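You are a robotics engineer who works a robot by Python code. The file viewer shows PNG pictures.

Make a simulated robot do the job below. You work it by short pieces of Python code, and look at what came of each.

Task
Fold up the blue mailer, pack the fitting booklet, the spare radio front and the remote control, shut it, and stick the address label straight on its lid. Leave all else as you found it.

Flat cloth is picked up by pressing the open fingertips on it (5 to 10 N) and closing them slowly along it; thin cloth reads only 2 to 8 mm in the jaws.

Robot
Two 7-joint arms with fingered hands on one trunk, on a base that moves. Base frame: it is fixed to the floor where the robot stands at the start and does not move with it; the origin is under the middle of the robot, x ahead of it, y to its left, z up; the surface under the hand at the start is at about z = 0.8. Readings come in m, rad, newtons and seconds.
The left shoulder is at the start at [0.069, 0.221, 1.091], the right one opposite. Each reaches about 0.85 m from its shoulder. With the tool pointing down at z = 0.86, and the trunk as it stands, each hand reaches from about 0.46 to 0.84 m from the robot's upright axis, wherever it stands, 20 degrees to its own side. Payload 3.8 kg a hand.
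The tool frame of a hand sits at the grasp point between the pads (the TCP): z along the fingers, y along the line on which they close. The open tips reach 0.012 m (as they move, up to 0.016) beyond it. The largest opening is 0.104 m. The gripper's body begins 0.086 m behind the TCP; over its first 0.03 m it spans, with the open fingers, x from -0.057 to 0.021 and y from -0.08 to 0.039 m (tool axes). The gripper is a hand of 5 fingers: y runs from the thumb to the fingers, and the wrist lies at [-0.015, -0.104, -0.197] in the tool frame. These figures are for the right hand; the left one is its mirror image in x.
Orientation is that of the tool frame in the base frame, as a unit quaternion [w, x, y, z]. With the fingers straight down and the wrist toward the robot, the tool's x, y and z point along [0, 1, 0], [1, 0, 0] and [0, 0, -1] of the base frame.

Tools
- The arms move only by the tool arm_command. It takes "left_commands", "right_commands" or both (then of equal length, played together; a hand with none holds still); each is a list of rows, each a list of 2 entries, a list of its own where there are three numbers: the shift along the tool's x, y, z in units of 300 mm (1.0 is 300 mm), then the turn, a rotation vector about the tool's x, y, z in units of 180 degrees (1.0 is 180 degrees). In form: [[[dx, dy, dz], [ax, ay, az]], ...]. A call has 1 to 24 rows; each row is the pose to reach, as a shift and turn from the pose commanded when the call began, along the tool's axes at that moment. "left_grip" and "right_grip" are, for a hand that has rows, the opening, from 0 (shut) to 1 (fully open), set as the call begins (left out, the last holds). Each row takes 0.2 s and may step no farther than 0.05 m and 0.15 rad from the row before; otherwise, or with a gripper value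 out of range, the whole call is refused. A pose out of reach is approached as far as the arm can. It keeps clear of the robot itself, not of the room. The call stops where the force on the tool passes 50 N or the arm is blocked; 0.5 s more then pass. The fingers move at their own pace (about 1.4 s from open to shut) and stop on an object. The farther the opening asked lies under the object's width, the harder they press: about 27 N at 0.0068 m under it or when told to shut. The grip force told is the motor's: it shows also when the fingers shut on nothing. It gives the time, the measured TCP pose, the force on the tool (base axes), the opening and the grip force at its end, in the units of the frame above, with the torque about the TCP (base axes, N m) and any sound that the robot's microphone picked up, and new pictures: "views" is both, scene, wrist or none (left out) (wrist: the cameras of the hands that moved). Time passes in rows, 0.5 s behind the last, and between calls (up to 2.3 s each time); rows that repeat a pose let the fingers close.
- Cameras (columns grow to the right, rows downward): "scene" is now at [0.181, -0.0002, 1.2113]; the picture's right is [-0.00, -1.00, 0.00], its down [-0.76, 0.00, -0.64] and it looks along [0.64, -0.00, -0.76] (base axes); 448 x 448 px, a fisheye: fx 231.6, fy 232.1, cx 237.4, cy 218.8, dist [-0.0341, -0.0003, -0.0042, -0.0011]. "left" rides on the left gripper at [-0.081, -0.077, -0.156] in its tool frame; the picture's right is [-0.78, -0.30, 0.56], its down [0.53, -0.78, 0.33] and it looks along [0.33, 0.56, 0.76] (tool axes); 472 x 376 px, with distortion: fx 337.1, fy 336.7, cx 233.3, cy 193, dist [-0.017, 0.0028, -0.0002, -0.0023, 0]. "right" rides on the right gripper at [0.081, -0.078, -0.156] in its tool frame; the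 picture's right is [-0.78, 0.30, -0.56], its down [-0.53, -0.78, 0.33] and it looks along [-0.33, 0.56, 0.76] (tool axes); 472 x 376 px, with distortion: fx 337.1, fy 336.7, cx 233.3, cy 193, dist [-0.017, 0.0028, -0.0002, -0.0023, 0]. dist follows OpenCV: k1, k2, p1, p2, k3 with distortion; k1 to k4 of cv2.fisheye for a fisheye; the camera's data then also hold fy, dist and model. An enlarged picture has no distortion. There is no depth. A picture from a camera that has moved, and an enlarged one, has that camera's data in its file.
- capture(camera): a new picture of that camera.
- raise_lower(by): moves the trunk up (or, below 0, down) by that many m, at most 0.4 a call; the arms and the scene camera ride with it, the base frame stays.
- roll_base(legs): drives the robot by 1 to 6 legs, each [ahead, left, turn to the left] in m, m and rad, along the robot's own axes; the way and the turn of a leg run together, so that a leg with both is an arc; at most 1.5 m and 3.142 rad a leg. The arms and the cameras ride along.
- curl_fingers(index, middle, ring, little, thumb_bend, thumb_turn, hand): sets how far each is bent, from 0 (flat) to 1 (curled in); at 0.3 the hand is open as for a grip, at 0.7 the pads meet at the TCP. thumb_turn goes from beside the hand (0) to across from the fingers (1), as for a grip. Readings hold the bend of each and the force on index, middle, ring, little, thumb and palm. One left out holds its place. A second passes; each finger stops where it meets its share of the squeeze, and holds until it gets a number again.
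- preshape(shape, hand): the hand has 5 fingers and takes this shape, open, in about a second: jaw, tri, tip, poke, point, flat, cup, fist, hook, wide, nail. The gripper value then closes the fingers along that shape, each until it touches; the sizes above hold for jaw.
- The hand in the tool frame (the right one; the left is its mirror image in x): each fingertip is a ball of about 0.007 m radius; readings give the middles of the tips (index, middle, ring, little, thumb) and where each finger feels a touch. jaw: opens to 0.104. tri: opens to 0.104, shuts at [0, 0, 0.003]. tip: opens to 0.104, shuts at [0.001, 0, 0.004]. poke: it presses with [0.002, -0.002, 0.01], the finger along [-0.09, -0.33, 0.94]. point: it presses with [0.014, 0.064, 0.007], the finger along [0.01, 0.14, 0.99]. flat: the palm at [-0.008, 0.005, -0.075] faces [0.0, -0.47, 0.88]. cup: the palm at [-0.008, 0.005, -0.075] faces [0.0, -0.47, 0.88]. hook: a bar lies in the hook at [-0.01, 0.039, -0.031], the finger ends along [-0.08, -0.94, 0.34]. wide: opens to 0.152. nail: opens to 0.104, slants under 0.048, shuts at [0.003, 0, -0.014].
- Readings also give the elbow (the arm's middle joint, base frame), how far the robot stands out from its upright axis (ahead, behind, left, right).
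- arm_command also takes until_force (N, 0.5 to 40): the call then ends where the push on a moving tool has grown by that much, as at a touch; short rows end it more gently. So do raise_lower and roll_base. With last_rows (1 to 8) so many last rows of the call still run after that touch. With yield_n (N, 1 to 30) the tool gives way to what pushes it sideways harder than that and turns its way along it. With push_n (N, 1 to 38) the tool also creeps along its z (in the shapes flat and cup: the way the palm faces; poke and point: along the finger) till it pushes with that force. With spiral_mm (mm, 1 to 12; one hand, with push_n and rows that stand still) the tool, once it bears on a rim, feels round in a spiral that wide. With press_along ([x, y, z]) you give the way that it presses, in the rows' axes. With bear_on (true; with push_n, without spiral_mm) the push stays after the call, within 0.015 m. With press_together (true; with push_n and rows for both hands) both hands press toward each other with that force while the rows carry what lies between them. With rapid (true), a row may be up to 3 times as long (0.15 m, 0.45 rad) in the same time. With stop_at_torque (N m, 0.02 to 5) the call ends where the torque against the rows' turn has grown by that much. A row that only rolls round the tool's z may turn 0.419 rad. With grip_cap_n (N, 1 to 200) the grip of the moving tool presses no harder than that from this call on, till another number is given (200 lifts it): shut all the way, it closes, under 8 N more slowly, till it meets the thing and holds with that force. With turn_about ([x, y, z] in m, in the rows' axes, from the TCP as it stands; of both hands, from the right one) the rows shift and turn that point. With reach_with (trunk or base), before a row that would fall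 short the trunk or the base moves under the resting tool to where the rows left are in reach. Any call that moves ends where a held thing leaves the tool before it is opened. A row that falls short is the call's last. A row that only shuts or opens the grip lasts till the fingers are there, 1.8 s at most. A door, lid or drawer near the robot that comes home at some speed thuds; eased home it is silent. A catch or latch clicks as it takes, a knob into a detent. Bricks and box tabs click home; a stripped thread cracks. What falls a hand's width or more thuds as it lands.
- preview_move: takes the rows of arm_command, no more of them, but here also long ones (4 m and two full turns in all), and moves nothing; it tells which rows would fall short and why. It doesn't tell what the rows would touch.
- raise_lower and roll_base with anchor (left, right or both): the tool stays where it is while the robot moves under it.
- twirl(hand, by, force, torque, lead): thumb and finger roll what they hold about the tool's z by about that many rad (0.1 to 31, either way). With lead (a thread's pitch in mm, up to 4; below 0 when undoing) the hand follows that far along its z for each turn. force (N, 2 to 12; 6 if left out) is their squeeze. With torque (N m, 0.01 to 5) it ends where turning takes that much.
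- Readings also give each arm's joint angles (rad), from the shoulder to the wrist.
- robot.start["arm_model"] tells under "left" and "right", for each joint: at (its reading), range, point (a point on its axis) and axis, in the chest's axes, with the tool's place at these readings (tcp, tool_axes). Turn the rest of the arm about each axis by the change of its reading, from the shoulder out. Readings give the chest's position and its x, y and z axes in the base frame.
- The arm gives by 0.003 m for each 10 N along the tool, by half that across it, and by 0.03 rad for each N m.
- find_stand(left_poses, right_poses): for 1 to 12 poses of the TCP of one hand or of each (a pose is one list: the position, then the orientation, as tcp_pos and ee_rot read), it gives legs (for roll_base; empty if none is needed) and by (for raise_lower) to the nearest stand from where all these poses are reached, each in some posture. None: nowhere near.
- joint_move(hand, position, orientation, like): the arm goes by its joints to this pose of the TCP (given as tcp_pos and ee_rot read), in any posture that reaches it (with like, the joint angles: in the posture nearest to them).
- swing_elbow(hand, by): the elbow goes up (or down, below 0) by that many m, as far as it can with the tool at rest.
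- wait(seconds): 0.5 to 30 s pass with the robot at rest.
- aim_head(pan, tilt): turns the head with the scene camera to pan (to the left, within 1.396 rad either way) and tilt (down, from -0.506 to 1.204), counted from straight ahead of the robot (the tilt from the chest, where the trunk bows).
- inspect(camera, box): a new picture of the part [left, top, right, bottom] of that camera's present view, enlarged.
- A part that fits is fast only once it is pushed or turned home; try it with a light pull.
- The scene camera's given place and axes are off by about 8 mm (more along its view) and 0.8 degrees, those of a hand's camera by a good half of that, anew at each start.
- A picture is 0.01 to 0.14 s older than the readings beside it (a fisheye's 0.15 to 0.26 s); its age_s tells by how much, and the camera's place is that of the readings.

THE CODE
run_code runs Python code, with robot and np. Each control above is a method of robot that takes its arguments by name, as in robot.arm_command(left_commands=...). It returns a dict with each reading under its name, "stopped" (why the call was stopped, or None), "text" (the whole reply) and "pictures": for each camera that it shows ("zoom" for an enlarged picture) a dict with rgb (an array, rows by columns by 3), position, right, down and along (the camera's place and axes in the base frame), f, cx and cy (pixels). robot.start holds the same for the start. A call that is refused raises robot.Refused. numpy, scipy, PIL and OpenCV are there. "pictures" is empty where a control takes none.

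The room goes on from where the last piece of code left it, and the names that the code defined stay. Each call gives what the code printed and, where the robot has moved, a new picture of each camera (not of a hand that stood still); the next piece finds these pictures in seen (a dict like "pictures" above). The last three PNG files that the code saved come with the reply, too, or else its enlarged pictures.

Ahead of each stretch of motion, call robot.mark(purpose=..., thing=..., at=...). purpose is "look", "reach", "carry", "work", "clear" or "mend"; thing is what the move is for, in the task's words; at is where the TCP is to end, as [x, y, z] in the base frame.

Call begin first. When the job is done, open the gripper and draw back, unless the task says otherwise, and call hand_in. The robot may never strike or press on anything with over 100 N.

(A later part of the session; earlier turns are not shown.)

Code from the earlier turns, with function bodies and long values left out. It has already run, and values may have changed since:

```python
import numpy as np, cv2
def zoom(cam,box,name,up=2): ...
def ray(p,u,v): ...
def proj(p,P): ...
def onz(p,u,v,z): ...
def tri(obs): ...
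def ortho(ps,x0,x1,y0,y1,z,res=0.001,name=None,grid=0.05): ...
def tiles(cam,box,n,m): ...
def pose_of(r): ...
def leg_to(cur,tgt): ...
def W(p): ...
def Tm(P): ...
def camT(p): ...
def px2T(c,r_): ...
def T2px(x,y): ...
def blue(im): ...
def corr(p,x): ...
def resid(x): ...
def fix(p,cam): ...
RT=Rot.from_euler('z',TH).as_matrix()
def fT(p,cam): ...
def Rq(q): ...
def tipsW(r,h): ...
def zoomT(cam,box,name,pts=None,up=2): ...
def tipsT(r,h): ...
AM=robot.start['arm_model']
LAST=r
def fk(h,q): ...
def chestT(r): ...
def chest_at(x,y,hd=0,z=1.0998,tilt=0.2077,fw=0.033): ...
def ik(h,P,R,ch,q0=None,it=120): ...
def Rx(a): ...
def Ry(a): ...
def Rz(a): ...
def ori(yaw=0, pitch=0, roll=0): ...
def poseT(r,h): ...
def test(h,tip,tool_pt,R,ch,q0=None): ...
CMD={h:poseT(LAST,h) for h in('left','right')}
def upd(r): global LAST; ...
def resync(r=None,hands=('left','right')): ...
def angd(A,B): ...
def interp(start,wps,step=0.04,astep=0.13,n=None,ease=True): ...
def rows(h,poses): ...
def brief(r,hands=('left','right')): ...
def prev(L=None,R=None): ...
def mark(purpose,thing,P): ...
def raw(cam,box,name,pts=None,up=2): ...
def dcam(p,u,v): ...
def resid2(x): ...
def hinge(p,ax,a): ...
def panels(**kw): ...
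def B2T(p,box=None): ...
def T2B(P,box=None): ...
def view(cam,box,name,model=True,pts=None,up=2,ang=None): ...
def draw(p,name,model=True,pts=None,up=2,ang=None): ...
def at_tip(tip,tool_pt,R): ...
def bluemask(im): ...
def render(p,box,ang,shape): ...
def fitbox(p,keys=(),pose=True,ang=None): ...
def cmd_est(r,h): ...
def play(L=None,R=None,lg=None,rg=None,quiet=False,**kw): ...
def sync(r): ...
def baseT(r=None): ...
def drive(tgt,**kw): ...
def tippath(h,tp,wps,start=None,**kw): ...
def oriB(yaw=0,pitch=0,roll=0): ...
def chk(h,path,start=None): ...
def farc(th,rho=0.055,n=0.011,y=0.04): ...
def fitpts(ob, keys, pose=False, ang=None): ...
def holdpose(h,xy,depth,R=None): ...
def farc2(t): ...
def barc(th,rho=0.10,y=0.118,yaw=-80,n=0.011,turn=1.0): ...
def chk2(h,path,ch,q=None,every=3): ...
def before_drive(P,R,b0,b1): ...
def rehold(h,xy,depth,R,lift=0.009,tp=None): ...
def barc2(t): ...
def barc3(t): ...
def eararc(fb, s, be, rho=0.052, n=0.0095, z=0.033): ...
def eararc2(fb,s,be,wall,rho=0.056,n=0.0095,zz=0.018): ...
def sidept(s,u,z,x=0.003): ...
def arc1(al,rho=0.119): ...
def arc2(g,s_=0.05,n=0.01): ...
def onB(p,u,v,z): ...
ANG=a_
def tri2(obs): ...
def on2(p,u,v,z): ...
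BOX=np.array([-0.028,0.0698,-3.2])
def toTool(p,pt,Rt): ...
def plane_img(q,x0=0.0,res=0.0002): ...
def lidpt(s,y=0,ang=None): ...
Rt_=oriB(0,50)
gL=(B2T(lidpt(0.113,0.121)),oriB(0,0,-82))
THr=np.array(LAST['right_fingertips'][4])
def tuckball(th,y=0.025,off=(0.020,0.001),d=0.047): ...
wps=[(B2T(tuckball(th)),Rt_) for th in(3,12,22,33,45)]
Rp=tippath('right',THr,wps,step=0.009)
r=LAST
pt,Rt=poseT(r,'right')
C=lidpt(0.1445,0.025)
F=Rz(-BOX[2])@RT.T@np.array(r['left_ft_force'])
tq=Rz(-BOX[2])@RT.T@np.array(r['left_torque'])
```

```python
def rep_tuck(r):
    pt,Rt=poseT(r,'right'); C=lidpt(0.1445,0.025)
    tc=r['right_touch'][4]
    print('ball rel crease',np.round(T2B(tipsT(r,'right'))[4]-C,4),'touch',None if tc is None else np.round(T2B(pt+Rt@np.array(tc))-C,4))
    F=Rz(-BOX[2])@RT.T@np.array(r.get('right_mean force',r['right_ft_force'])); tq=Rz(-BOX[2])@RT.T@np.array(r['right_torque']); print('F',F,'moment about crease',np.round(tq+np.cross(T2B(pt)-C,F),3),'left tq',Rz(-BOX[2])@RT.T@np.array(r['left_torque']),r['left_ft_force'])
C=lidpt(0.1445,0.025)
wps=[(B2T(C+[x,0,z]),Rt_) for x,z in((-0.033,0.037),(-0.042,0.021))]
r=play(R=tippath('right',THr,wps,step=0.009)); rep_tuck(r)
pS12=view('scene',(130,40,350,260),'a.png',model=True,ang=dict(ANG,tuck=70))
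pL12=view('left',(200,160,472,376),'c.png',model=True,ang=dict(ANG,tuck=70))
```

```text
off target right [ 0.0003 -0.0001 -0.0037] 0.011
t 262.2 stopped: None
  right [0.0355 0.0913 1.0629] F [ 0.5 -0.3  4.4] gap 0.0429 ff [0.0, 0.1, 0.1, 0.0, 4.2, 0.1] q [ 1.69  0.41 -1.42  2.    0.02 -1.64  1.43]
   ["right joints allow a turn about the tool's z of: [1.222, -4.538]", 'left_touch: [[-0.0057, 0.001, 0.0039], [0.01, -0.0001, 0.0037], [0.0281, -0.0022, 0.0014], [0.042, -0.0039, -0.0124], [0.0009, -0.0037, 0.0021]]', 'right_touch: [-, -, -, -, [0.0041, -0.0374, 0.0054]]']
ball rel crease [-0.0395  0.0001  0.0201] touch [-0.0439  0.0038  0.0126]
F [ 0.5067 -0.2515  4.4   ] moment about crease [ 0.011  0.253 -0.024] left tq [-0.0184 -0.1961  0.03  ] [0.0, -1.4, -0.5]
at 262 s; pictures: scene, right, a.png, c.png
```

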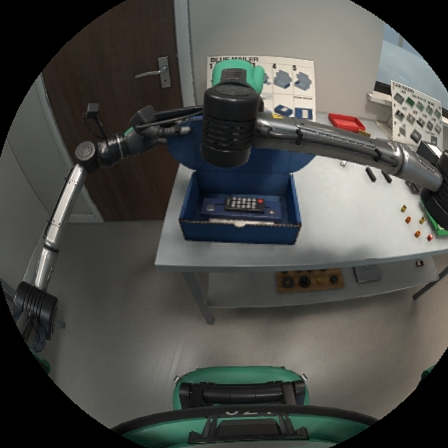

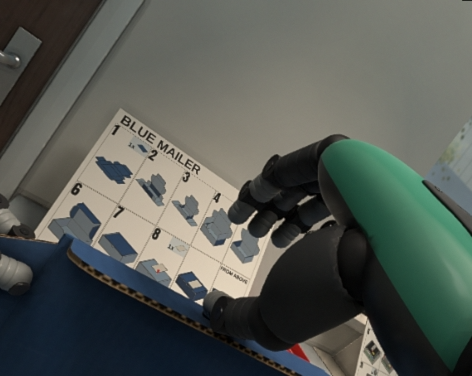

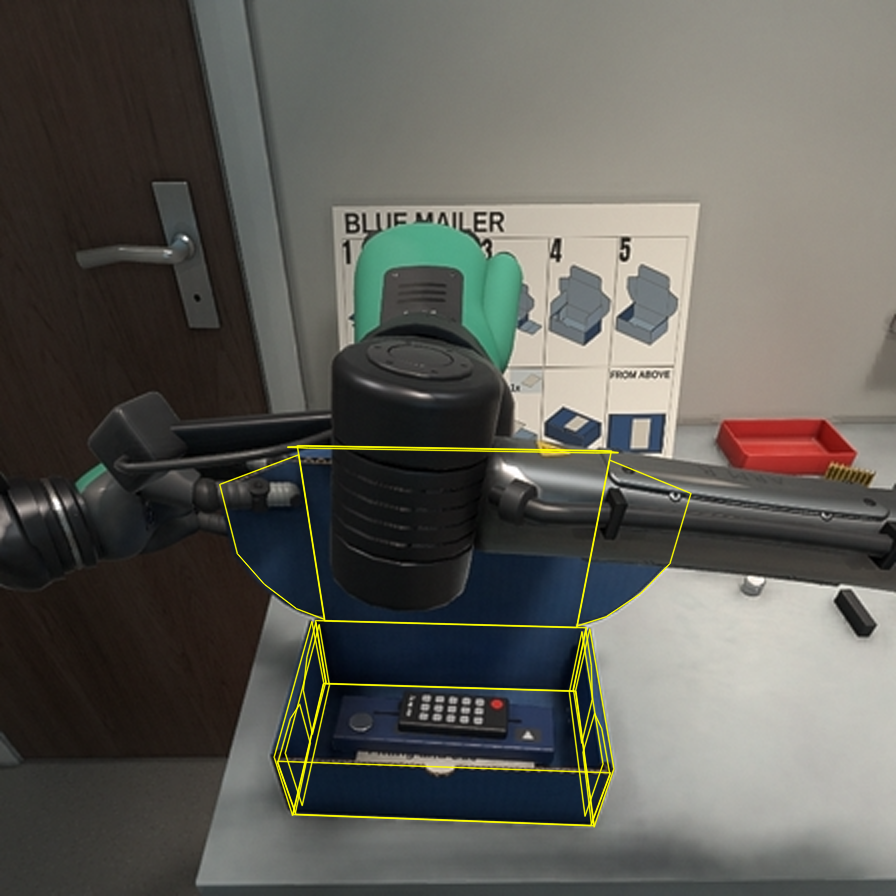

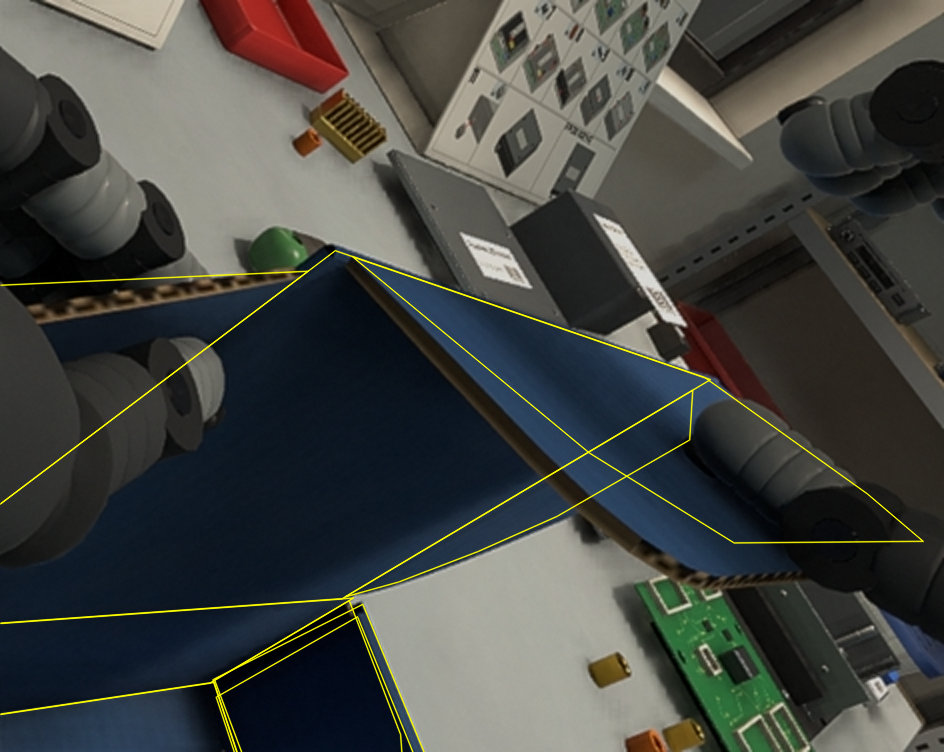

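```python
wps=[(B2T(C+[x,0,z]),Rt_) for x,z in((-0.0465,0.008),(-0.048,-0.004))]
r=play(R=tippath('right',THr,wps,step=0.009)); rep_tuck(r)
SW=0.105
def wingE(sg,w,d=0.0615,s=SW):
    w=np.radians(w); return lidpt(s,sg*0.1075)+d*np.array([-np.sin(w),sg*np.cos(w),0])
def wingm(sg,w): w=np.radians(w); return np.array([np.cos(w),sg*np.sin(w),0])
def hug(sg,psi,tilt=8): return oriB(0,psi,-sg*(90-tilt))
pre=wingE(-1,0)+[0.026,-0.012,0]
wps=[(B2T(C+[-0.045,-0.015,0.035]),Rt_),(B2T(C+[-0.04,-0.07,0.06]),oriB(0,52,20)),(B2T(C+[-0.02,-0.185,0.045]),oriB(0,55,55)),(B2T(pre+[-0.003,-0.016,0.025]),hug(-1,57,14)),(B2T(pre),hug(-1,57))]
Rp=tippath('right',THr,wps,step=0.04,astep=0.12)
chk('right',Rp); chk2('right',Rp,chestT(LAST),every=2); prev(R=Rp)
```

```text
t 263.4 stopped: None
  right [0.0299 0.0921 1.043 ] F [1.8 0.7 6.1] gap 0.0435 ff [0.1, 0.0, 0.0, 0.1, 5.3, 0.0] q [ 1.65  0.41 -1.46  2.02 -0.04 -1.66  1.47]
   ["right joints allow a turn about the tool's z of: [0.524, -4.538]", 'left_touch: [[-0.0063, -0.0005, 0.0038], [0.0097, -0.0014, 0.0045], [0.0283, -0.0025, 0.0017], [0.0428, -0.0038, -0.0113], [0.0003, -0.0031, 0.0013]]', 'right_touch: [-, -, -, -, [0.0038, -0.0283, 0.0112]]']
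ball rel crease [-0.0439  0.001   0.0035] touch [-0.0389  0.0043 -0.0043]
F [1.737  0.7956 6.1   ] moment about crease [ 0.012  0.262 -0.044] left tq [ 0.0068 -0.1771 -0.02  ] [-1.6, 0.1, 1.2]
right 15 rows; max step 0.031 ang 0.113 ikerr 0.0001 q [ 0.91  1.06 -0.96  2.06 -0.42 -1.    2.98] elbow [-0.37 -0.39  0.98] wrist [-0.14 -0.16  0.97]
0 e 0.0000 [ 1.66  0.44 -1.43  2.03 -0.01 -1.65  1.45] elb [-0.17 -0.32  0.26] wr [-0.16  0.    0.3 ] cam [-0.11  0.1   0.29]
2 e 0.0000 [ 1.65  0.57 -1.33  2.11  0.03 -1.6   1.51] elb [-0.18 -0.36  0.26] wr [-0.16 -0.04  0.33] cam [-0.11  0.06  0.34]
4 e 0.0000 [ 1.58  0.73 -1.23  2.21  0.03 -1.51  1.69] elb [-0.2  -0.4   0.25] wr [-0.16 -0.09  0.33] cam [-0.11  0.    0.36]
6 e 0.0001 [ 1.45  0.91 -1.16  2.27 -0.01 -1.39  1.92] elb [-0.24 -0.44  0.23] wr [-0.15 -0.14  0.31] cam [-0.1  -0.06  0.36]
8 e 0.0001 [ 1.33  1.08 -1.09  2.3  -0.04 -1.24  2.19] elb [-0.28 -0.48  0.23] wr [-0.14 -0.19  0.29] cam [-0.09 -0.12  0.36]
10 e 0.0001 [ 1.21  1.18 -1.05  2.26 -0.14 -1.11  2.5 ] elb [-0.31 -0.5   0.23] wr [-0.13 -0.22  0.26] cam [-0.08 -0.17  0.34]
12 e 0.0001 [ 1.08  1.17 -1.05  2.14 -0.29 -1.02  2.83] elb [-0.32 -0.5   0.21] wr [-0.11 -0.24  0.21] cam [-0.06 -0.22  0.3 ]
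14 e 0.0001 [ 0.91  1.06 -0.96  2.06 -0.42 -1.    2.98] elb [-0.31 -0.48  0.17] wr [-0.1  -0.23  0.17] cam [-0.05 -0.22  0.26]
every row is in reach
right fingertips at the last pose, as now bent (base frame): [[0.647, 0.356, 0.991], [0.646, 0.354, 0.974], [0.641, 0.351, 0.959], [0.629, 0.343, 0.944], [0.63, 0.414, 0.978]]
at 264 s; pictures: scene, right
```

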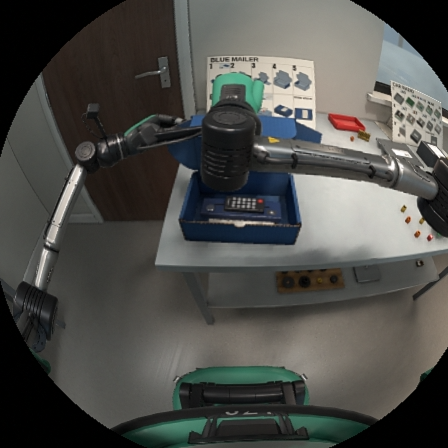

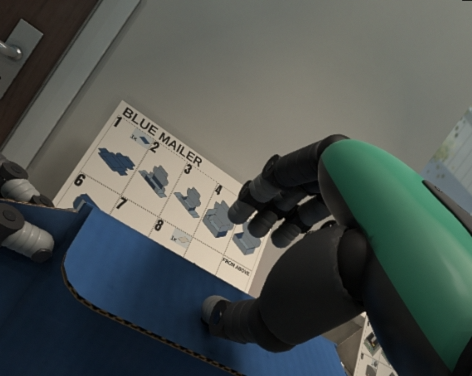

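```python
TL=22
def RyB(deg):  # rotation about the box's y axis, closing direction positive, in T
    Rb=Rz(BOX[2]); return Rb@Ry(-deg)@Rb.T
def closept(p,a,H=None):
    H=lidpt(0,0,dict(ANG,lid=0)) if H is None else H
    q=np.array(p,float)-H; return H+Ry(-a)@q
print(np.round(closept(lidpt(0.1445),90),3))
def seq(sg):
    pre=wingE(sg,0)+[0.026,sg*0.012,0]
    out=[(B2T(pre),hug(sg,57,TL))]
    for w in(20,45,70): out.append((B2T(wingE(sg,w)+[0.026,0,0]),hug(sg,57,TL)))
    out.append((B2T(wingE(sg,95,0.04)+0.009*wingm(sg,95)),hug(sg,57,TL)))
    if sg<0: out.append((B2T(wingE(sg,90,-0.008)+0.010*wingm(sg,90)),hug(sg,73,TL)))
    b=wingE(sg,95,0.04)+0.009*wingm(sg,95)
    out.append((B2T(b),hug(sg,40,TL))); out.append((B2T(b),hug(sg,-18,TL)))
    for a in(20,40,55): out.append((B2T(closept(b,a)),RyB(a)@hug(sg,-18,TL)))
    return out
pre=wingE(-1,0)+[0.026,-0.012,0]
wps=[(B2T(C+[-0.045,-0.015,0.035]),Rt_),(B2T(C+[-0.04,-0.07,0.06]),oriB(0,52,17)),(B2T(C+[-0.02,-0.185,0.045]),oriB(0,55,47)),(B2T(pre+[-0.003,-0.016,0.025]),hug(-1,57,TL+5))]
Rall=tippath('right',THr,wps+seq(-1),step=0.03,astep=0.12)
chk2('right',Rall,chestT(LAST),every=3)
THl=np.array([0,-0.030,0.003])
Lall=tippath('left',THl,[(B2T(wingE(1,0)+[-0.03,0.03,0]),hug(1,10,12)),(B2T(wingE(1,0)+[0.01,0.03,0]),hug(1,45,18))]+seq(1),step=0.03,astep=0.12)
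chk2('left',Lall,chestT(LAST),every=3)
print(AM['right']['range'])
```

```text
[-0.066  0.     0.078]
0 e 0.0003 [ 1.66  0.43 -1.44  2.02 -0.02 -1.65  1.46] elb [-0.17 -0.32  0.26] wr [-0.16  0.01  0.29] cam [-0.11  0.1   0.29]
3 e 0.0000 [ 1.64  0.63 -1.3   2.15  0.04 -1.57  1.55] elb [-0.19 -0.38  0.26] wr [-0.16 -0.06  0.33] cam [-0.11  0.04  0.35]
6 e 0.0001 [ 1.48  0.91 -1.17  2.27  0.   -1.38  1.86] elb [-0.24 -0.45  0.24] wr [-0.15 -0.14  0.31] cam [-0.1  -0.05  0.36]
9 e 0.0001 [ 1.3   1.17 -1.08  2.28 -0.07 -1.15  2.27] elb [-0.3  -0.49  0.24] wr [-0.14 -0.21  0.28] cam [-0.09 -0.15  0.35]
12 e 0.0001 [ 1.11  1.16 -1.1   2.11 -0.33 -1.01  2.71] elb [-0.31 -0.49  0.21] wr [-0.1  -0.24  0.2 ] cam [-0.05 -0.2   0.29]
15 e 0.0001 [ 1.04  1.09 -1.14  2.24 -0.43 -1.2   2.76] elb [-0.31 -0.48  0.19] wr [-0.14 -0.2   0.18] cam [-0.1  -0.16  0.27]
18 e 0.0001 [ 1.04  0.85 -1.18  2.14 -0.58 -1.46  2.69] elb [-0.27 -0.43  0.15] wr [-0.14 -0.13  0.17] cam [-0.09 -0.1   0.26]
21 e 0.0001 [ 1.05  0.93 -1.16  2.17 -0.48 -1.32  2.7 ] elb [-0.28 -0.45  0.17] wr [-0.14 -0.15  0.18] cam [-0.09 -0.12  0.27]
24 e 0.0001 [ 1.08  1.16 -1.13  2.26 -0.23 -0.92  2.7 ] elb [-0.32 -0.49  0.21] wr [-0.14 -0.21  0.2 ] cam [-0.09 -0.17  0.28]
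27 e 0.0002 [ 1.24  1.25 -1.19  2.13  0.17 -0.45  2.47] elb [-0.33 -0.5   0.24] wr [-0.1  -0.26  0.22] cam [-0.06 -0.2   0.3 ]
30 e 0.0003 [ 2.4   1.05 -2.48  1.9   1.2   0.15  1.84] elb [-0.29 -0.48  0.36] wr [-0.04 -0.3   0.23] cam [-0.01 -0.23  0.31]
33 e 0.0002 [ 2.36  0.84 -2.54  1.58  0.49  0.59  2.66] elb [-0.25 -0.44  0.38] wr [ 0.02 -0.32  0.24] cam [ 0.04 -0.24  0.31]
36 e 0.0002 [ 2.29  0.99 -2.42  1.71  0.47  0.52  2.34] elb [-0.27 -0.47  0.35] wr [-0.01 -0.32  0.22] cam [-0.01 -0.24  0.3 ]
39 e 0.0001 [ 2.03  1.19 -2.16  1.87  0.55  0.43  1.81] elb [-0.3 -0.5  0.3] wr [-0.05 -0.32  0.19] cam [-0.08 -0.24  0.25]
42 e 0.0003 [ 1.72  1.27 -1.93  1.94  0.76  0.52  1.19] elb [-0.32 -0.51  0.27] wr [-0.08 -0.32  0.14] cam [-0.13 -0.24  0.2 ]
43 e 0.0001 [ 1.68  1.27 -1.92  1.94  0.78  0.54  1.11] elb [-0.32 -0.51  0.27] wr [-0.09 -0.32  0.13] cam [-0.14 -0.24  0.19]
0 e 0.0000 [ 0.77  0.65 -0.32  1.59  1.79 -0.82  0.55] elb [-0.34  0.38  0.1 ] wr [-0.03  0.33  0.2 ] cam [0.   0.27 0.29]
3 e 0.0002 [ 0.64  0.79 -0.21  1.67  1.74 -0.7   0.59] elb [-0.37  0.41  0.11] wr [-0.06  0.38  0.2 ] cam [-0.02  0.32  0.29]
6 e 0.0001 [ 0.54  0.81 -0.23  1.86  0.99 -0.44  1.23] elb [-0.39  0.41  0.1 ] wr [-0.09  0.33  0.2 ] cam [-0.05  0.28  0.28]
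9 e 0.0002 [ 0.45  0.39 -0.09  1.97  0.2  -0.6   1.46] elb [-0.39  0.31  0.03] wr [-0.1   0.27  0.19] cam [-0.05  0.23  0.27]
12 e 0.0001 [ 0.33  0.14 -0.12  2.13 -0.17 -0.66  1.48] elb [-0.41  0.24  0.  ] wr [-0.14  0.2   0.18] cam [-0.09  0.17  0.27]
15 e 0.0002 [ 0.31  0.2  -0.18  2.21 -0.05 -0.74  1.44] elb [-0.42  0.26  0.  ] wr [-0.16  0.19  0.19] cam [-0.11  0.15  0.28]
18 e 0.0000 [ 0.48  0.55 -0.2   2.09  0.6  -0.73  1.31] elb [-0.39  0.35  0.05] wr [-0.12  0.24  0.21] cam [-0.08  0.19  0.29]
21 e 0.0000 [ 0.71  0.72 -0.34  1.86  1.28 -0.75  0.93] elb [-0.35  0.39  0.1 ] wr [-0.07  0.29  0.23] cam [-0.03  0.22  0.31]
24 e 0.0002 [ 0.92  0.63 -0.4   1.54  1.66 -1.05  0.58] elb [-0.31  0.37  0.12] wr [-0.    0.31  0.24] cam [0.02 0.23 0.31]
27 e 0.0000 [ 0.95  0.59 -0.39  1.45  1.77 -1.17  0.35] elb [-0.3   0.36  0.12] wr [0.01 0.32 0.23] cam [0.01 0.24 0.3 ]
30 e 0.0001 [ 0.71  0.61 -0.26  1.67  1.8  -1.03  0.04] elb [-0.34  0.37  0.09] wr [-0.04  0.32  0.2 ] cam [-0.06  0.24  0.27]
33 e 0.0001 [ 0.49  0.55 -0.13  1.78  1.87 -0.96 -0.38] elb [-0.39  0.35  0.05] wr [-0.07  0.32  0.16] cam [-0.12  0.24  0.22]
35 e 0.0000 [ 0.41  0.49 -0.07  1.79  1.92 -0.98 -0.61] elb [-0.4   0.34  0.04] wr [-0.09  0.32  0.13] cam [-0.14  0.24  0.18]
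[[-1.15192, 2.96706], [-0.40143, 2.56563], [-2.56563, 2.56563], [0.03491, 2.51327], [-2.86234, 2.86234], [-2.00713, 2.00713], [-3.00197, 3.00197]]
at 264 s; pictures: none, as the robot has not moved
```

```python
Rp=tippath('right',THr,wps+[(B2T(pre),hug(-1,57,TL))],step=0.04,astep=0.12)
chk('right',Rp)
mark('reach','mailer lid right wing',Rp[-1][0])
r=play(R=Rp); print(np.round(T2B(tipsT(r,'right')),4),T2B(Tm(np.array(r['right_elbow']))))
ANG['tuck']=56
pS12=view('scene',(130,60,350,280),'a.png',model=True)
pL12=view('left',(200,160,472,376),'c.png',model=True)
pR14=view('right',(0,0,472,376),'b.png',model=True)
```

```text
right 13 rows; max step 0.035 ang 0.112 ikerr 0.0001 q [ 1.07  1.11 -1.11  2.08 -0.39 -1.03  2.8 ] elbow [-0.36 -0.4   1.  ] wrist [-0.14 -0.16  0.98]
t 267.0 stopped: None
  right [ 0.0857 -0.1461  0.9887] F [ 0.4 -0.5 -0.7] gap 0.0435 ff [0.1, 0.0, 0.0, 0.0, 0.1, 0.1] q [ 1.09  1.12 -1.13  2.08 -0.4  -1.03  2.81]
   ["right joints allow a turn about the tool's z of: [2.269, -2.967]", 'left_touch: [[-0.0066, 0.0014, 0.0042], [0.0099, 0.0007, 0.0053], [0.027, -0.0027, -0.0001], [0.0427, -0.0051, -0.0117], [-0.0005, -0.0028, 0.0017]]']
[[ 0.1449 -0.2266  0.1999]
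 [ 0.1446 -0.234   0.1838]
 [ 0.1415 -0.2424  0.1692]
 [ 0.1332 -0.2568  0.1588]
 [ 0.1121 -0.1838  0.1754]] [-0.3054 -0.4841  0.2018]
at 267 s; pictures: scene, right, a.png, c.png, b.png
```

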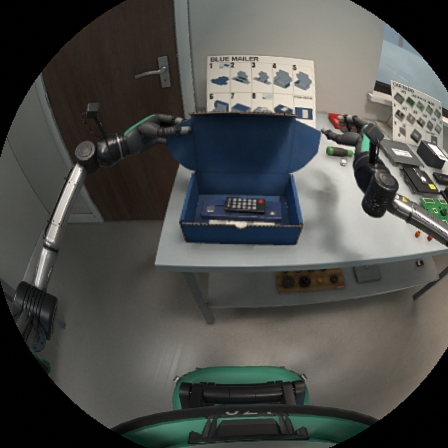

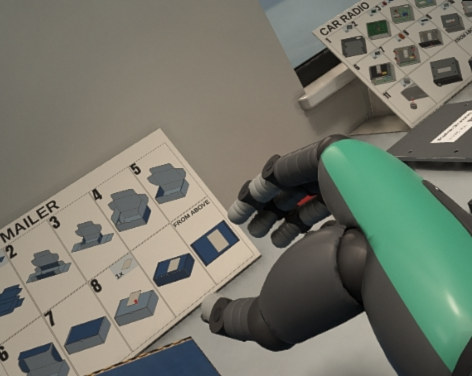

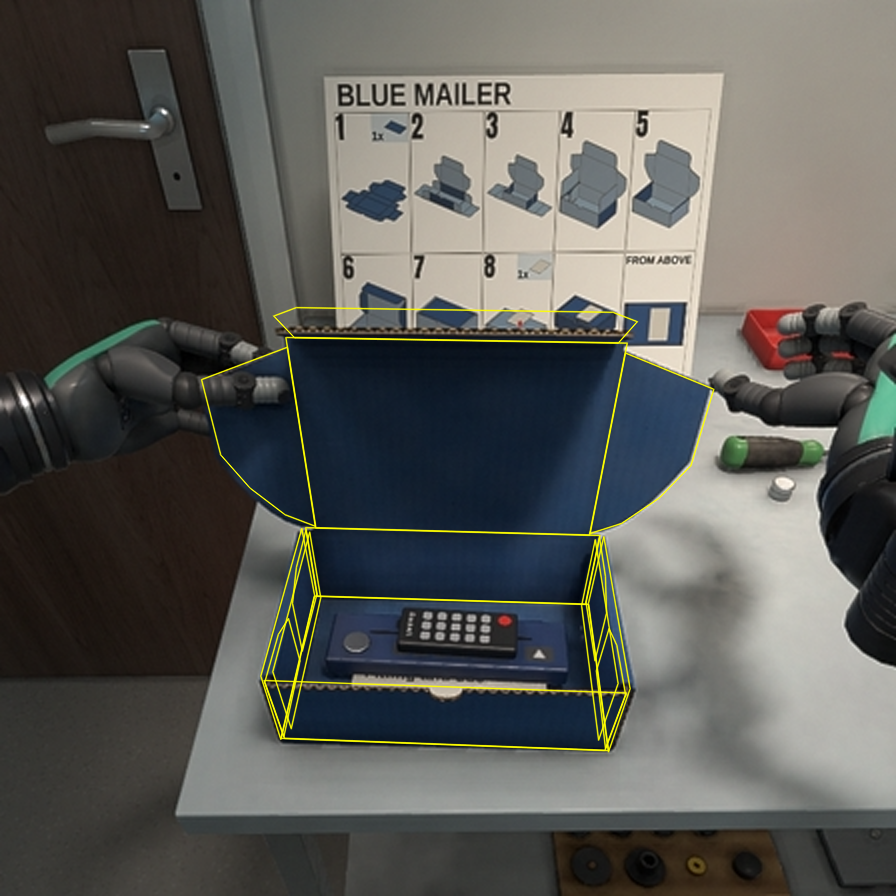

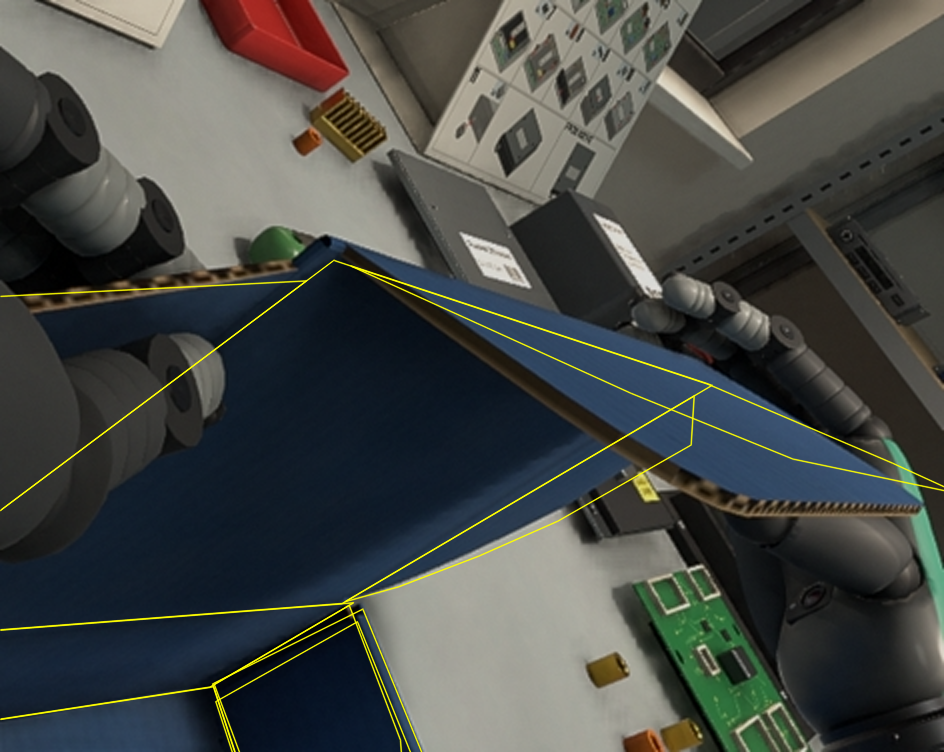

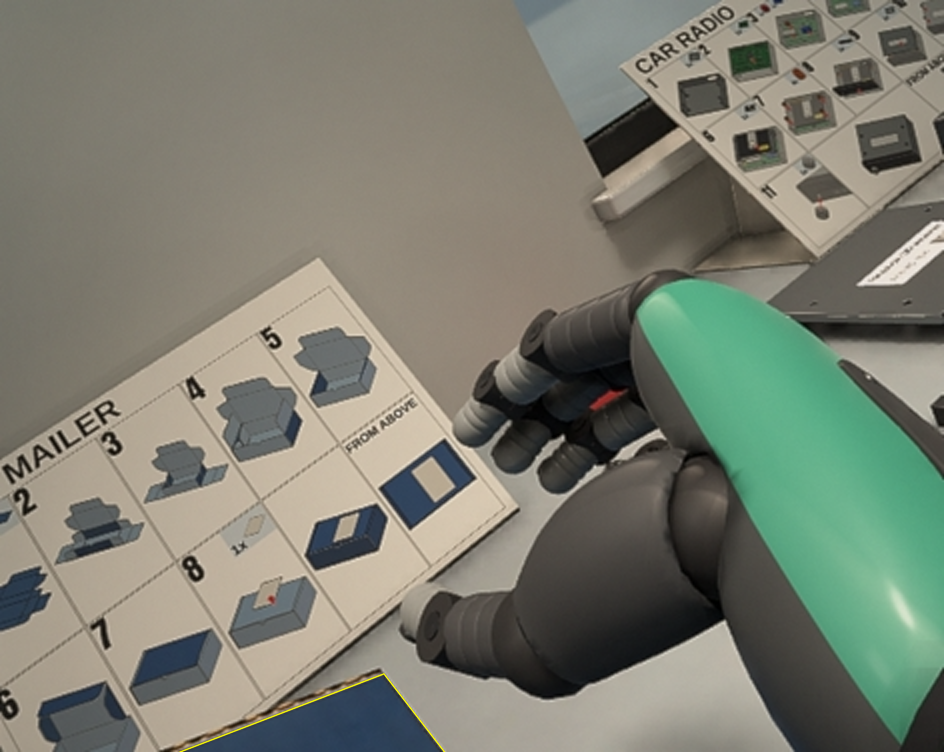

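```python
ANG['tuck']=68
def rep_wing(r,h):
    sg=1 if h=='left' else -1
    pt,Rt=poseT(r,h); Cw=lidpt(SW,sg*0.1075); tc=r[h+'_touch'][4]
    F=Rz(-BOX[2])@RT.T@np.array(r[h+'_ft_force']); tq=Rz(-BOX[2])@RT.T@np.array(r[h+'_torque'])
    print(h,'ball rel crease',np.round(T2B(tipsT(r,h))[4]-Cw,4),'touch',None if tc is None else np.round(T2B(pt+Rt@np.array(tc))-Cw,4),'F',np.round(F,1),'Mz',np.round((tq+np.cross(T2B(pt)-Cw,F))[2],3),r[h+'_finger forces'])
Rw=hug(-1,57,TL)
wps=[(B2T(wingE(-1,w)+[0.026,-0.002+dl,0]),Rw) for w,dl in((2,0.003),(9,0.006),(19,0.007),(30,0.007),(42,0.005))]
mark('work','mailer lid right wing',at_tip(B2T(wingE(-1,100,0.04)),THr,Rw)[0])
r=play(R=tippath('right',THr,wps,step=0.009)); rep_wing(r,'right'); brief(r,('left',))
pS12=view('scene',(130,60,350,280),'a.png',model=True,ang=dict(ANG,wr=42))
pR14=view('right',(0,190,300,376),'b.png',model=True,ang=dict(ANG,wr=42))
```

```text
off target right [-0.0005 -0.003  -0.0006] 0.009
t 268.7 stopped: None
  right [ 0.0442 -0.115   0.9895] F [-1.9 -4.6  2.3] gap 0.0454 ff [0.0, 0.0, 0.0, 0.1, 5.5, 0.0] q [ 1.04  1.12 -1.13  2.23 -0.42 -1.17  2.77]
   ["right joints allow a turn about the tool's z of: [2.094, -2.967]", 'left_touch: [[-0.006, 0.0022, 0.0036], [0.0107, -0.0011, 0.0044], [0.0265, -0.0028, 0.0], -, [-0.0002, -0.002, 0.002]]', 'right_touch: [-, -, -, -, [0.0037, -0.045, -0.0111]]']
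right ball rel crease [-0.0164 -0.0468 -0.0003] touch [-0.0352 -0.0424  0.0019] F [-1.6 -4.7  2.3] Mz 0.119 [0.0, 0.0, 0.0, 0.1, 5.5, 0.0]
t 268.7 stopped: None
  left [0.0627 0.1881 0.9875] F [ 0.5  5.5 -0.6] gap 0.0 ff [10.8, 3.7, 2.5, 0.2, 16.2, 0.0] q [ 0.78  0.62 -0.32  1.58  1.8  -0.83  0.53]
   ["right joints allow a turn about the tool's z of: [2.094, -2.967]", 'left_touch: [[-0.006, 0.0022, 0.0036], [0.0107, -0.0011, 0.0044], [0.0265, -0.0028, 0.0], -, [-0.0002, -0.002, 0.002]]', 'right_touch: [-, -, -, -, [0.0037, -0.045, -0.0111]]']
at 269 s; pictures: scene, right, a.png, b.png
```

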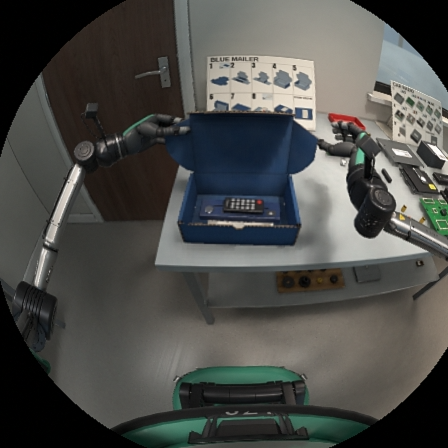

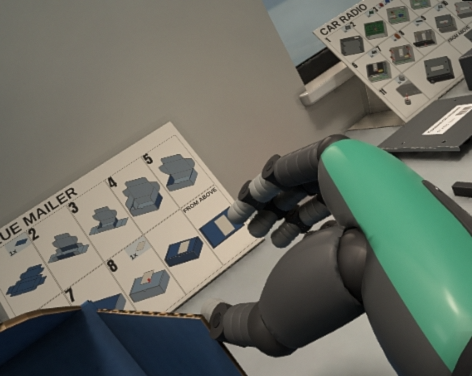

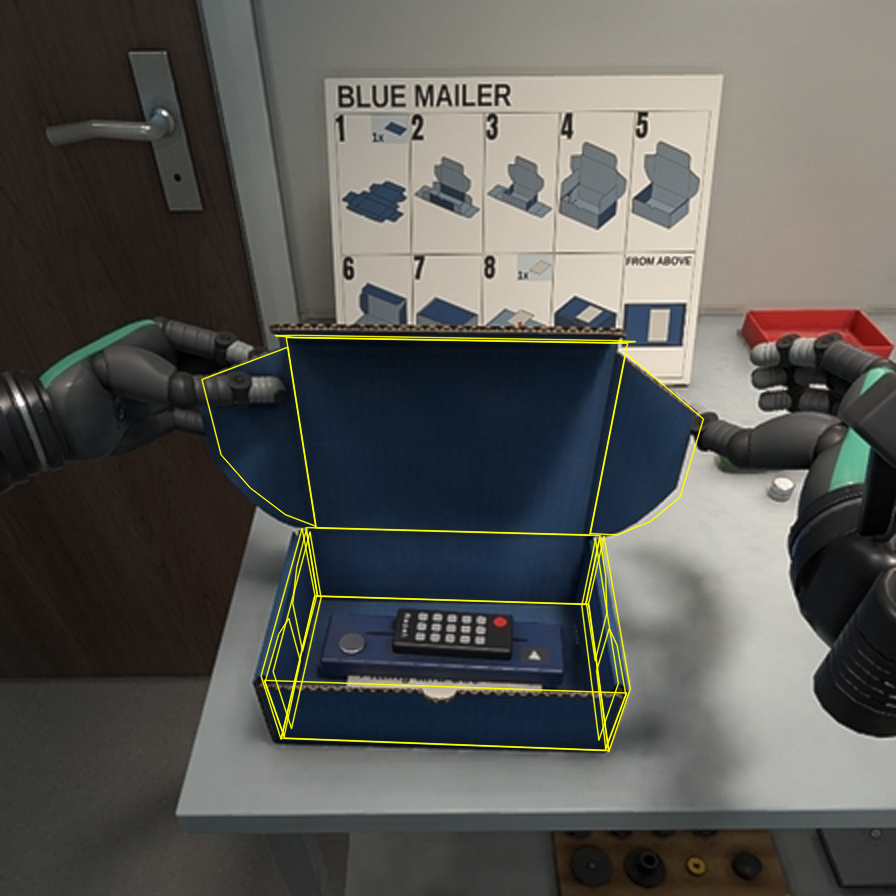

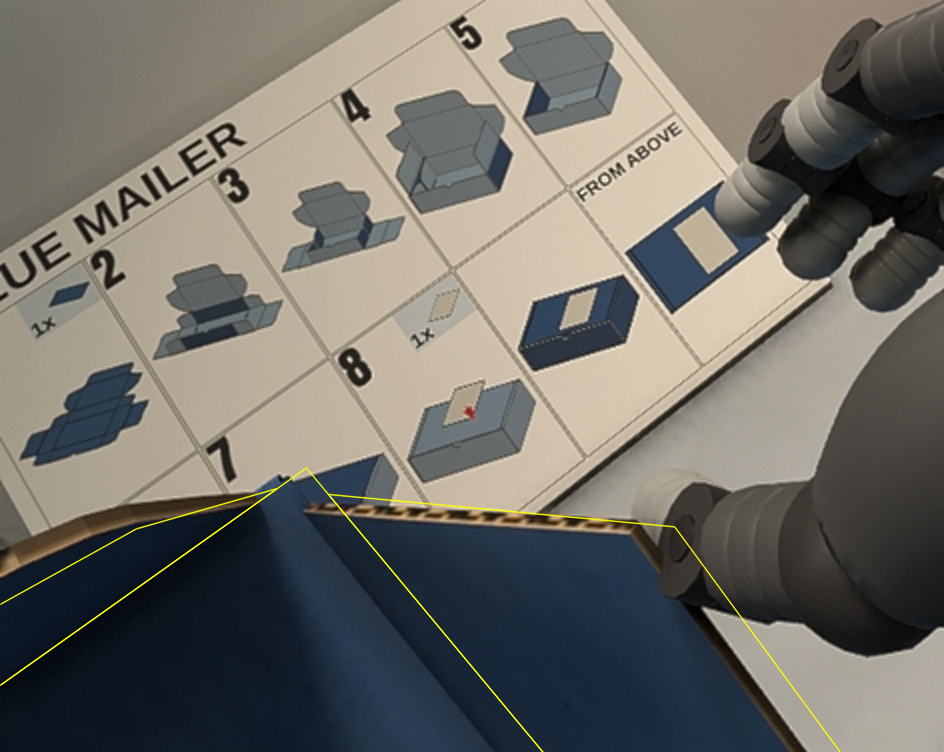

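```python
wps=[(B2T(wingE(-1,w)+[0.024,-0.002+dl,0]),Rw) for w,dl in((55,0.004),(68,0.003))]
wps+=[(B2T(wingE(-1,w,0.041)+0.0085*wingm(-1,w)+[0,0.005,0]),Rw) for w in(80,92)]
r=play(R=tippath('right',THr,wps,step=0.010)); rep_wing(r,'right'); brief(r,('left',))
pS12=view('scene',(130,60,350,280),'a.png',model=True,ang=dict(ANG,wr=92))
pR14=view('right',(0,190,300,376),'b.png',model=True,ang=dict(ANG,wr=92))
```

```text
t 270.5 stopped: None
  right [ 0.02   -0.0691  0.9892] F [ 0.7 -2.3 -0.5] gap 0.0437 ff [0.0, 0.0, 0.1, 0.0, 2.4, 0.0] q [ 1.03  0.99 -1.18  2.28 -0.46 -1.33  2.7 ]
   ["right joints allow a turn about the tool's z of: [1.92, -2.443]", 'left_touch: [[-0.0062, 0.0008, 0.0046], [0.0109, -0.0001, 0.0038], [0.0264, -0.0021, -0.0005], [0.0412, -0.005, -0.0124], [0.0002, -0.0023, 0.0022]]', 'right_touch: [-, -, -, -, [0.003, -0.0322, 0.0117]]']
right ball rel crease [-0.0415 -0.0047  0.0011] touch [-0.0358  0.0036  0.0007] F [ 0.9 -2.2 -0.5] Mz 0.127 [0.0, 0.0, 0.1, 0.0, 2.4, 0.0]
t 270.5 stopped: None
  left [0.0626 0.1854 0.9854] F [0.1 2.6 0. ] gap 0.0 ff [9.3, 3.5, 2.9, 0.6, 15.8, 0.0] q [ 0.77  0.62 -0.33  1.57  1.81 -0.83  0.52]
   ["right joints allow a turn about the tool's z of: [1.92, -2.443]", 'left_touch: [[-0.0062, 0.0008, 0.0046], [0.0109, -0.0001, 0.0038], [0.0264, -0.0021, -0.0005], [0.0412, -0.005, -0.0124], [0.0002, -0.0023, 0.0022]]', 'right_touch: [-, -, -, -, [0.003, -0.0322, 0.0117]]']
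at 271 s; pictures: scene, right, a.png, b.png
```

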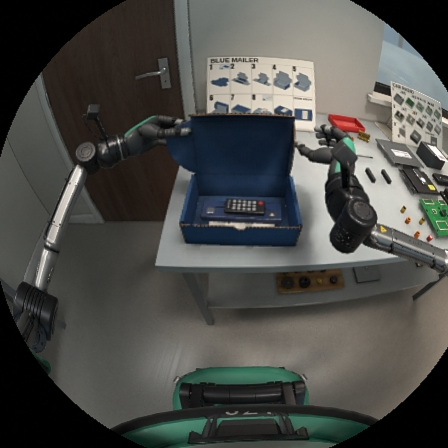

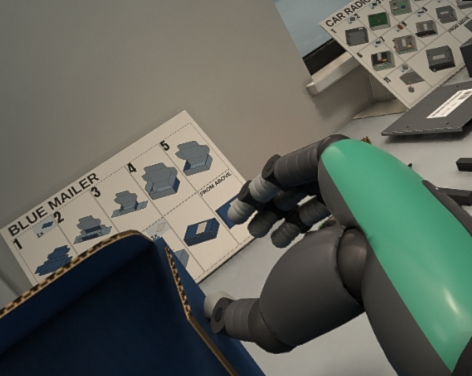

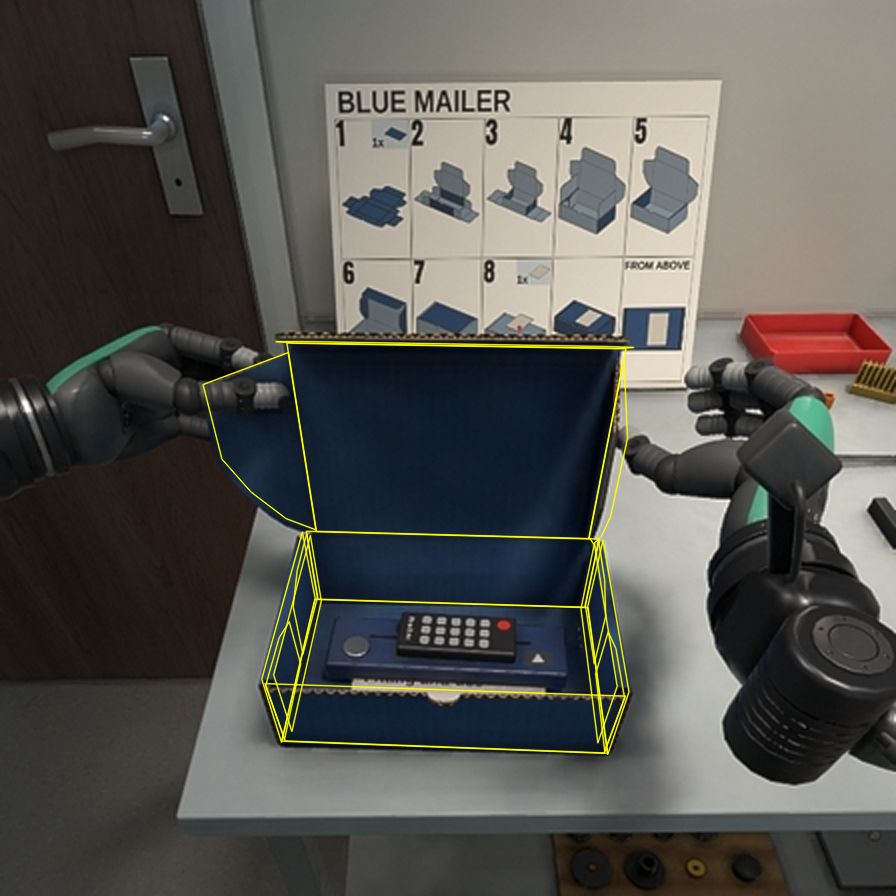

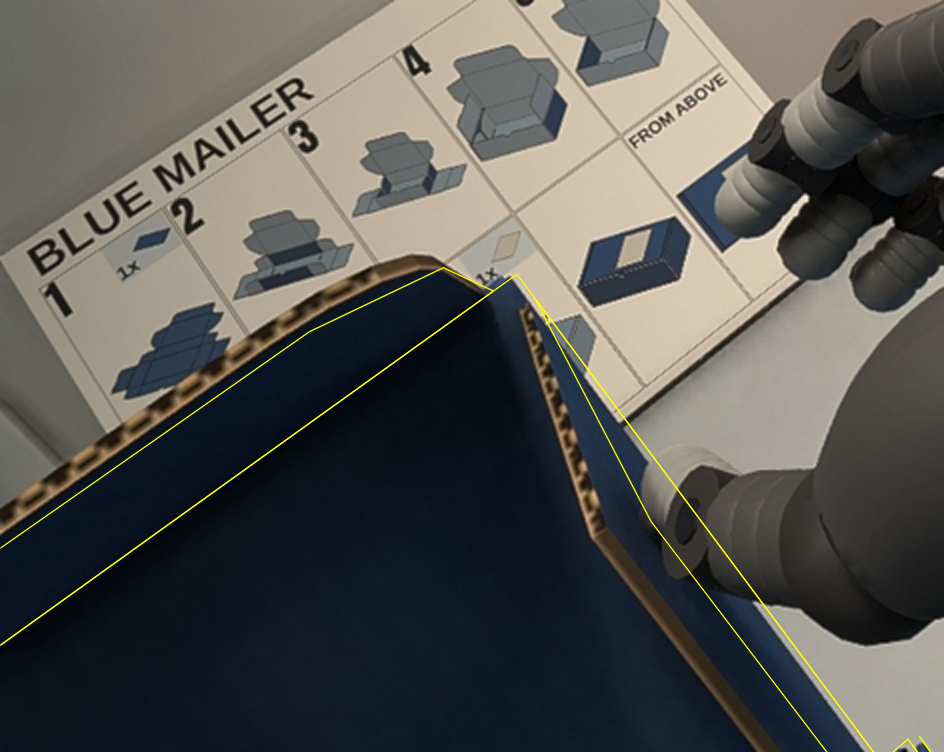

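```python
Cr=lidpt(SW,-0.1075)
wps=[(B2T(Cr+[x,y,0]),Rw) for x,y in((-0.022,-0.016),(0.002,-0.012),(0.017,-0.0075))]
mark('reach','mailer lid',at_tip(wps[-1][0],THr,Rw)[0])
r=play(R=tippath('right',THr,wps,step=0.018)); rep_wing(r,'right'); brief(r,('left',))
Lw=hug(1,57,TL); THl=np.array([0,-0.0315,0.003])
preL=wingE(1,0)+[0.026,0.011,0]
p0,R0=CMD['left']; b0=T2B(p0+R0@THl); print(b0)
wps=[(B2T(b0+[0,0.004,0]),R0),(B2T([b0[0],0.185,b0[2]+0.005]),hug(1,3,10)),(B2T([0.075,0.198,0.183]),hug(1,30,16)),(B2T(preL+[0,0.004,0]),hug(1,52,TL)),(B2T(preL),Lw)]
Lp=[CMD['left']]*2+tippath('left',THl,wps,step=0.03,astep=0.13)
chk('left',Lp)
mark('reach','mailer lid left wing',Lp[-1][0])
r=play(L=Lp,lg=0.42,grip_cap_n=200); rep_wing(r,'right'); rep_wing(r,'left'); print(r['left_fingertips'])
ANG['wr']=74
pS12=view('scene',(130,60,350,280),'a.png',model=True)
pL12=view('left',(172,136,472,376),'c.png',model=True)
pR14=view('right',(0,190,300,376),'b.png',model=True)
```

```text
t 271.9 stopped: None
  right [ 0.0821 -0.0774  0.9908] F [-0.6 -1.3  0. ] gap 0.0443 ff [0.1, 0.1, 0.0, 0.0, 0.4, 0.0] q [ 1.1   0.92 -1.16  2.08 -0.41 -1.18  2.71]
   ["right joints allow a turn about the tool's z of: [2.269, -3.142]", 'left_touch: [[-0.0069, 0.0019, 0.0044], [0.0112, -0.0005, 0.004], [0.0266, -0.0033, 0.0001], [0.0412, -0.0046, -0.0119], [-0.0001, -0.0019, 0.0019]]', 'right_touch: [-, -, -, -, [0.0055, -0.0521, -0.0495]]']
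right ball rel crease [ 0.0205 -0.0082  0.002 ] touch [-0.0356 -0.016   0.011 ] F [-0.5 -1.3  0. ] Mz -0.042 [0.1, 0.1, 0.0, 0.0, 0.4, 0.0]
t 271.9 stopped: None
  left [0.0624 0.185  0.9854] F [0.4 0.  0.3] gap 0.0 ff [9.5, 3.4, 2.5, 0.4, 15.5, 0.1] q [ 0.78  0.62 -0.33  1.58  1.8  -0.83  0.53]
   ["right joints allow a turn about the tool's z of: [2.269, -3.142]", 'left_touch: [[-0.0069, 0.0019, 0.0044], [0.0112, -0.0005, 0.004], [0.0266, -0.0033, 0.0001], [0.0412, -0.0046, -0.0119], [-0.0001, -0.0019, 0.0019]]', 'right_touch: [-, -, -, -, [0.0055, -0.0521, -0.0495]]']
[0.0526 0.118  0.1833]
left 13 rows; max step 0.030 ang 0.128 ikerr 0.0002 q [ 0.45  0.24 -0.1   1.97 -0.1  -0.61  1.52] elbow [-0.39  0.36  0.82] wrist [-0.11  0.31  0.98]
  off target left [-0.002  -0.0023 -0.0003] 0.003
t 276.4 stopped: None
  left [0.1056 0.2663 0.9892] F [-0.2 -0.1  0.4] gap 0.0423 ff [0.0, 0.0, 0.0, 0.0, 0.1, 0.0] q [ 0.44  0.22 -0.1   1.97 -0.09 -0.6   1.49]
   ["left joints allow a turn about the tool's z of: [5.585, -2.094]", 'right_touch: [-, -, -, -, [0.0058, -0.051, -0.0499]]']
right ball rel crease [ 0.0182 -0.0078  0.0018] touch [-0.0367 -0.0156  0.0114] F [-0.5 -1.  -0.6] Mz -0.029 [0.0, 0.0, 0.1, 0.0, 0.6, 0.1]
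Traceback (most recent call last):
  File "code134", line 12, in <module>
    r=play(L=Lp,lg=0.42,grip_cap_n=200); rep_wing(r,'right'); rep_wing(r,'left'); print(r['left_fingertips'])
                                                              ~~~~~~~~^^^^^^^^^^
  File "code132", line 4, in rep_wing
    pt,Rt=poseT(r,h); Cw=lidpt(SW,sg*0.1075); tc=r[h+'_touch'][4]
                                                 ~^^^^^^^^^^^^
KeyError: 'left_touch'
at 276 s; pictures: scene, right, left
```

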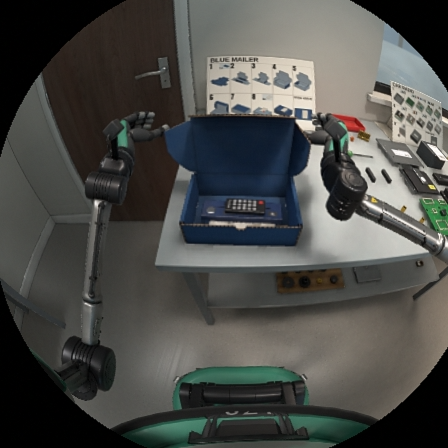

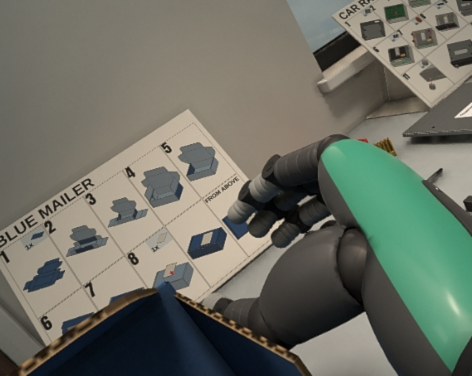

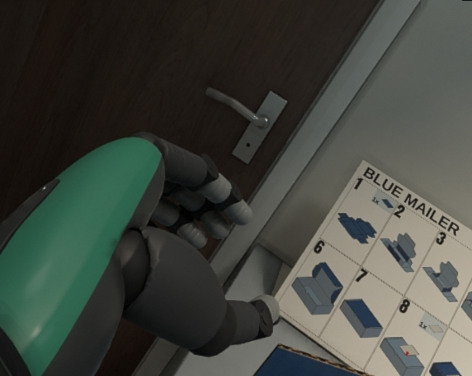

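```python
def rep_wing(r,h):
    sg=1 if h=='left' else -1
    pt,Rt=poseT(r,h); Cw=lidpt(SW,sg*0.1075); tc=(r.get(h+'_touch') or [None]*5)[4]
    F=Rz(-BOX[2])@RT.T@np.array(r[h+'_ft_force']); tq=Rz(-BOX[2])@RT.T@np.array(r[h+'_torque'])
    print(h,'ball rel crease',np.round(T2B(tipsT(r,h))[4]-Cw,4),'touch',None if tc is None else np.round(T2B(pt+Rt@np.array(tc))-Cw,4),'F',np.round(F,1),r[h+'_finger forces'])
rep_wing(r,'left'); print(r['left_fingertips'])
ANG['wr']=70
pS12=view('scene',(130,60,350,280),'a.png',model=True)
pL12=view('left',(172,236,472,376),'c.png',model=True)
pR14=view('right',(0,190,300,376),'b.png',model=True)
```

```text
left ball rel crease [ 0.0252  0.0713 -0.0004] touch None F [-0.2 -0.1  0.4] [0.0, 0.0, 0.0, 0.0, 0.1, 0.0]
[[-0.0061, 0.0294, 0.0038], [0.0112, 0.0294, 0.0035], [0.0272, 0.0284, -0.0001], [0.0416, 0.0322, -0.0119], [0.0006, -0.03, 0.0034]]
at 276 s; pictures: a.png, c.png, b.png
```

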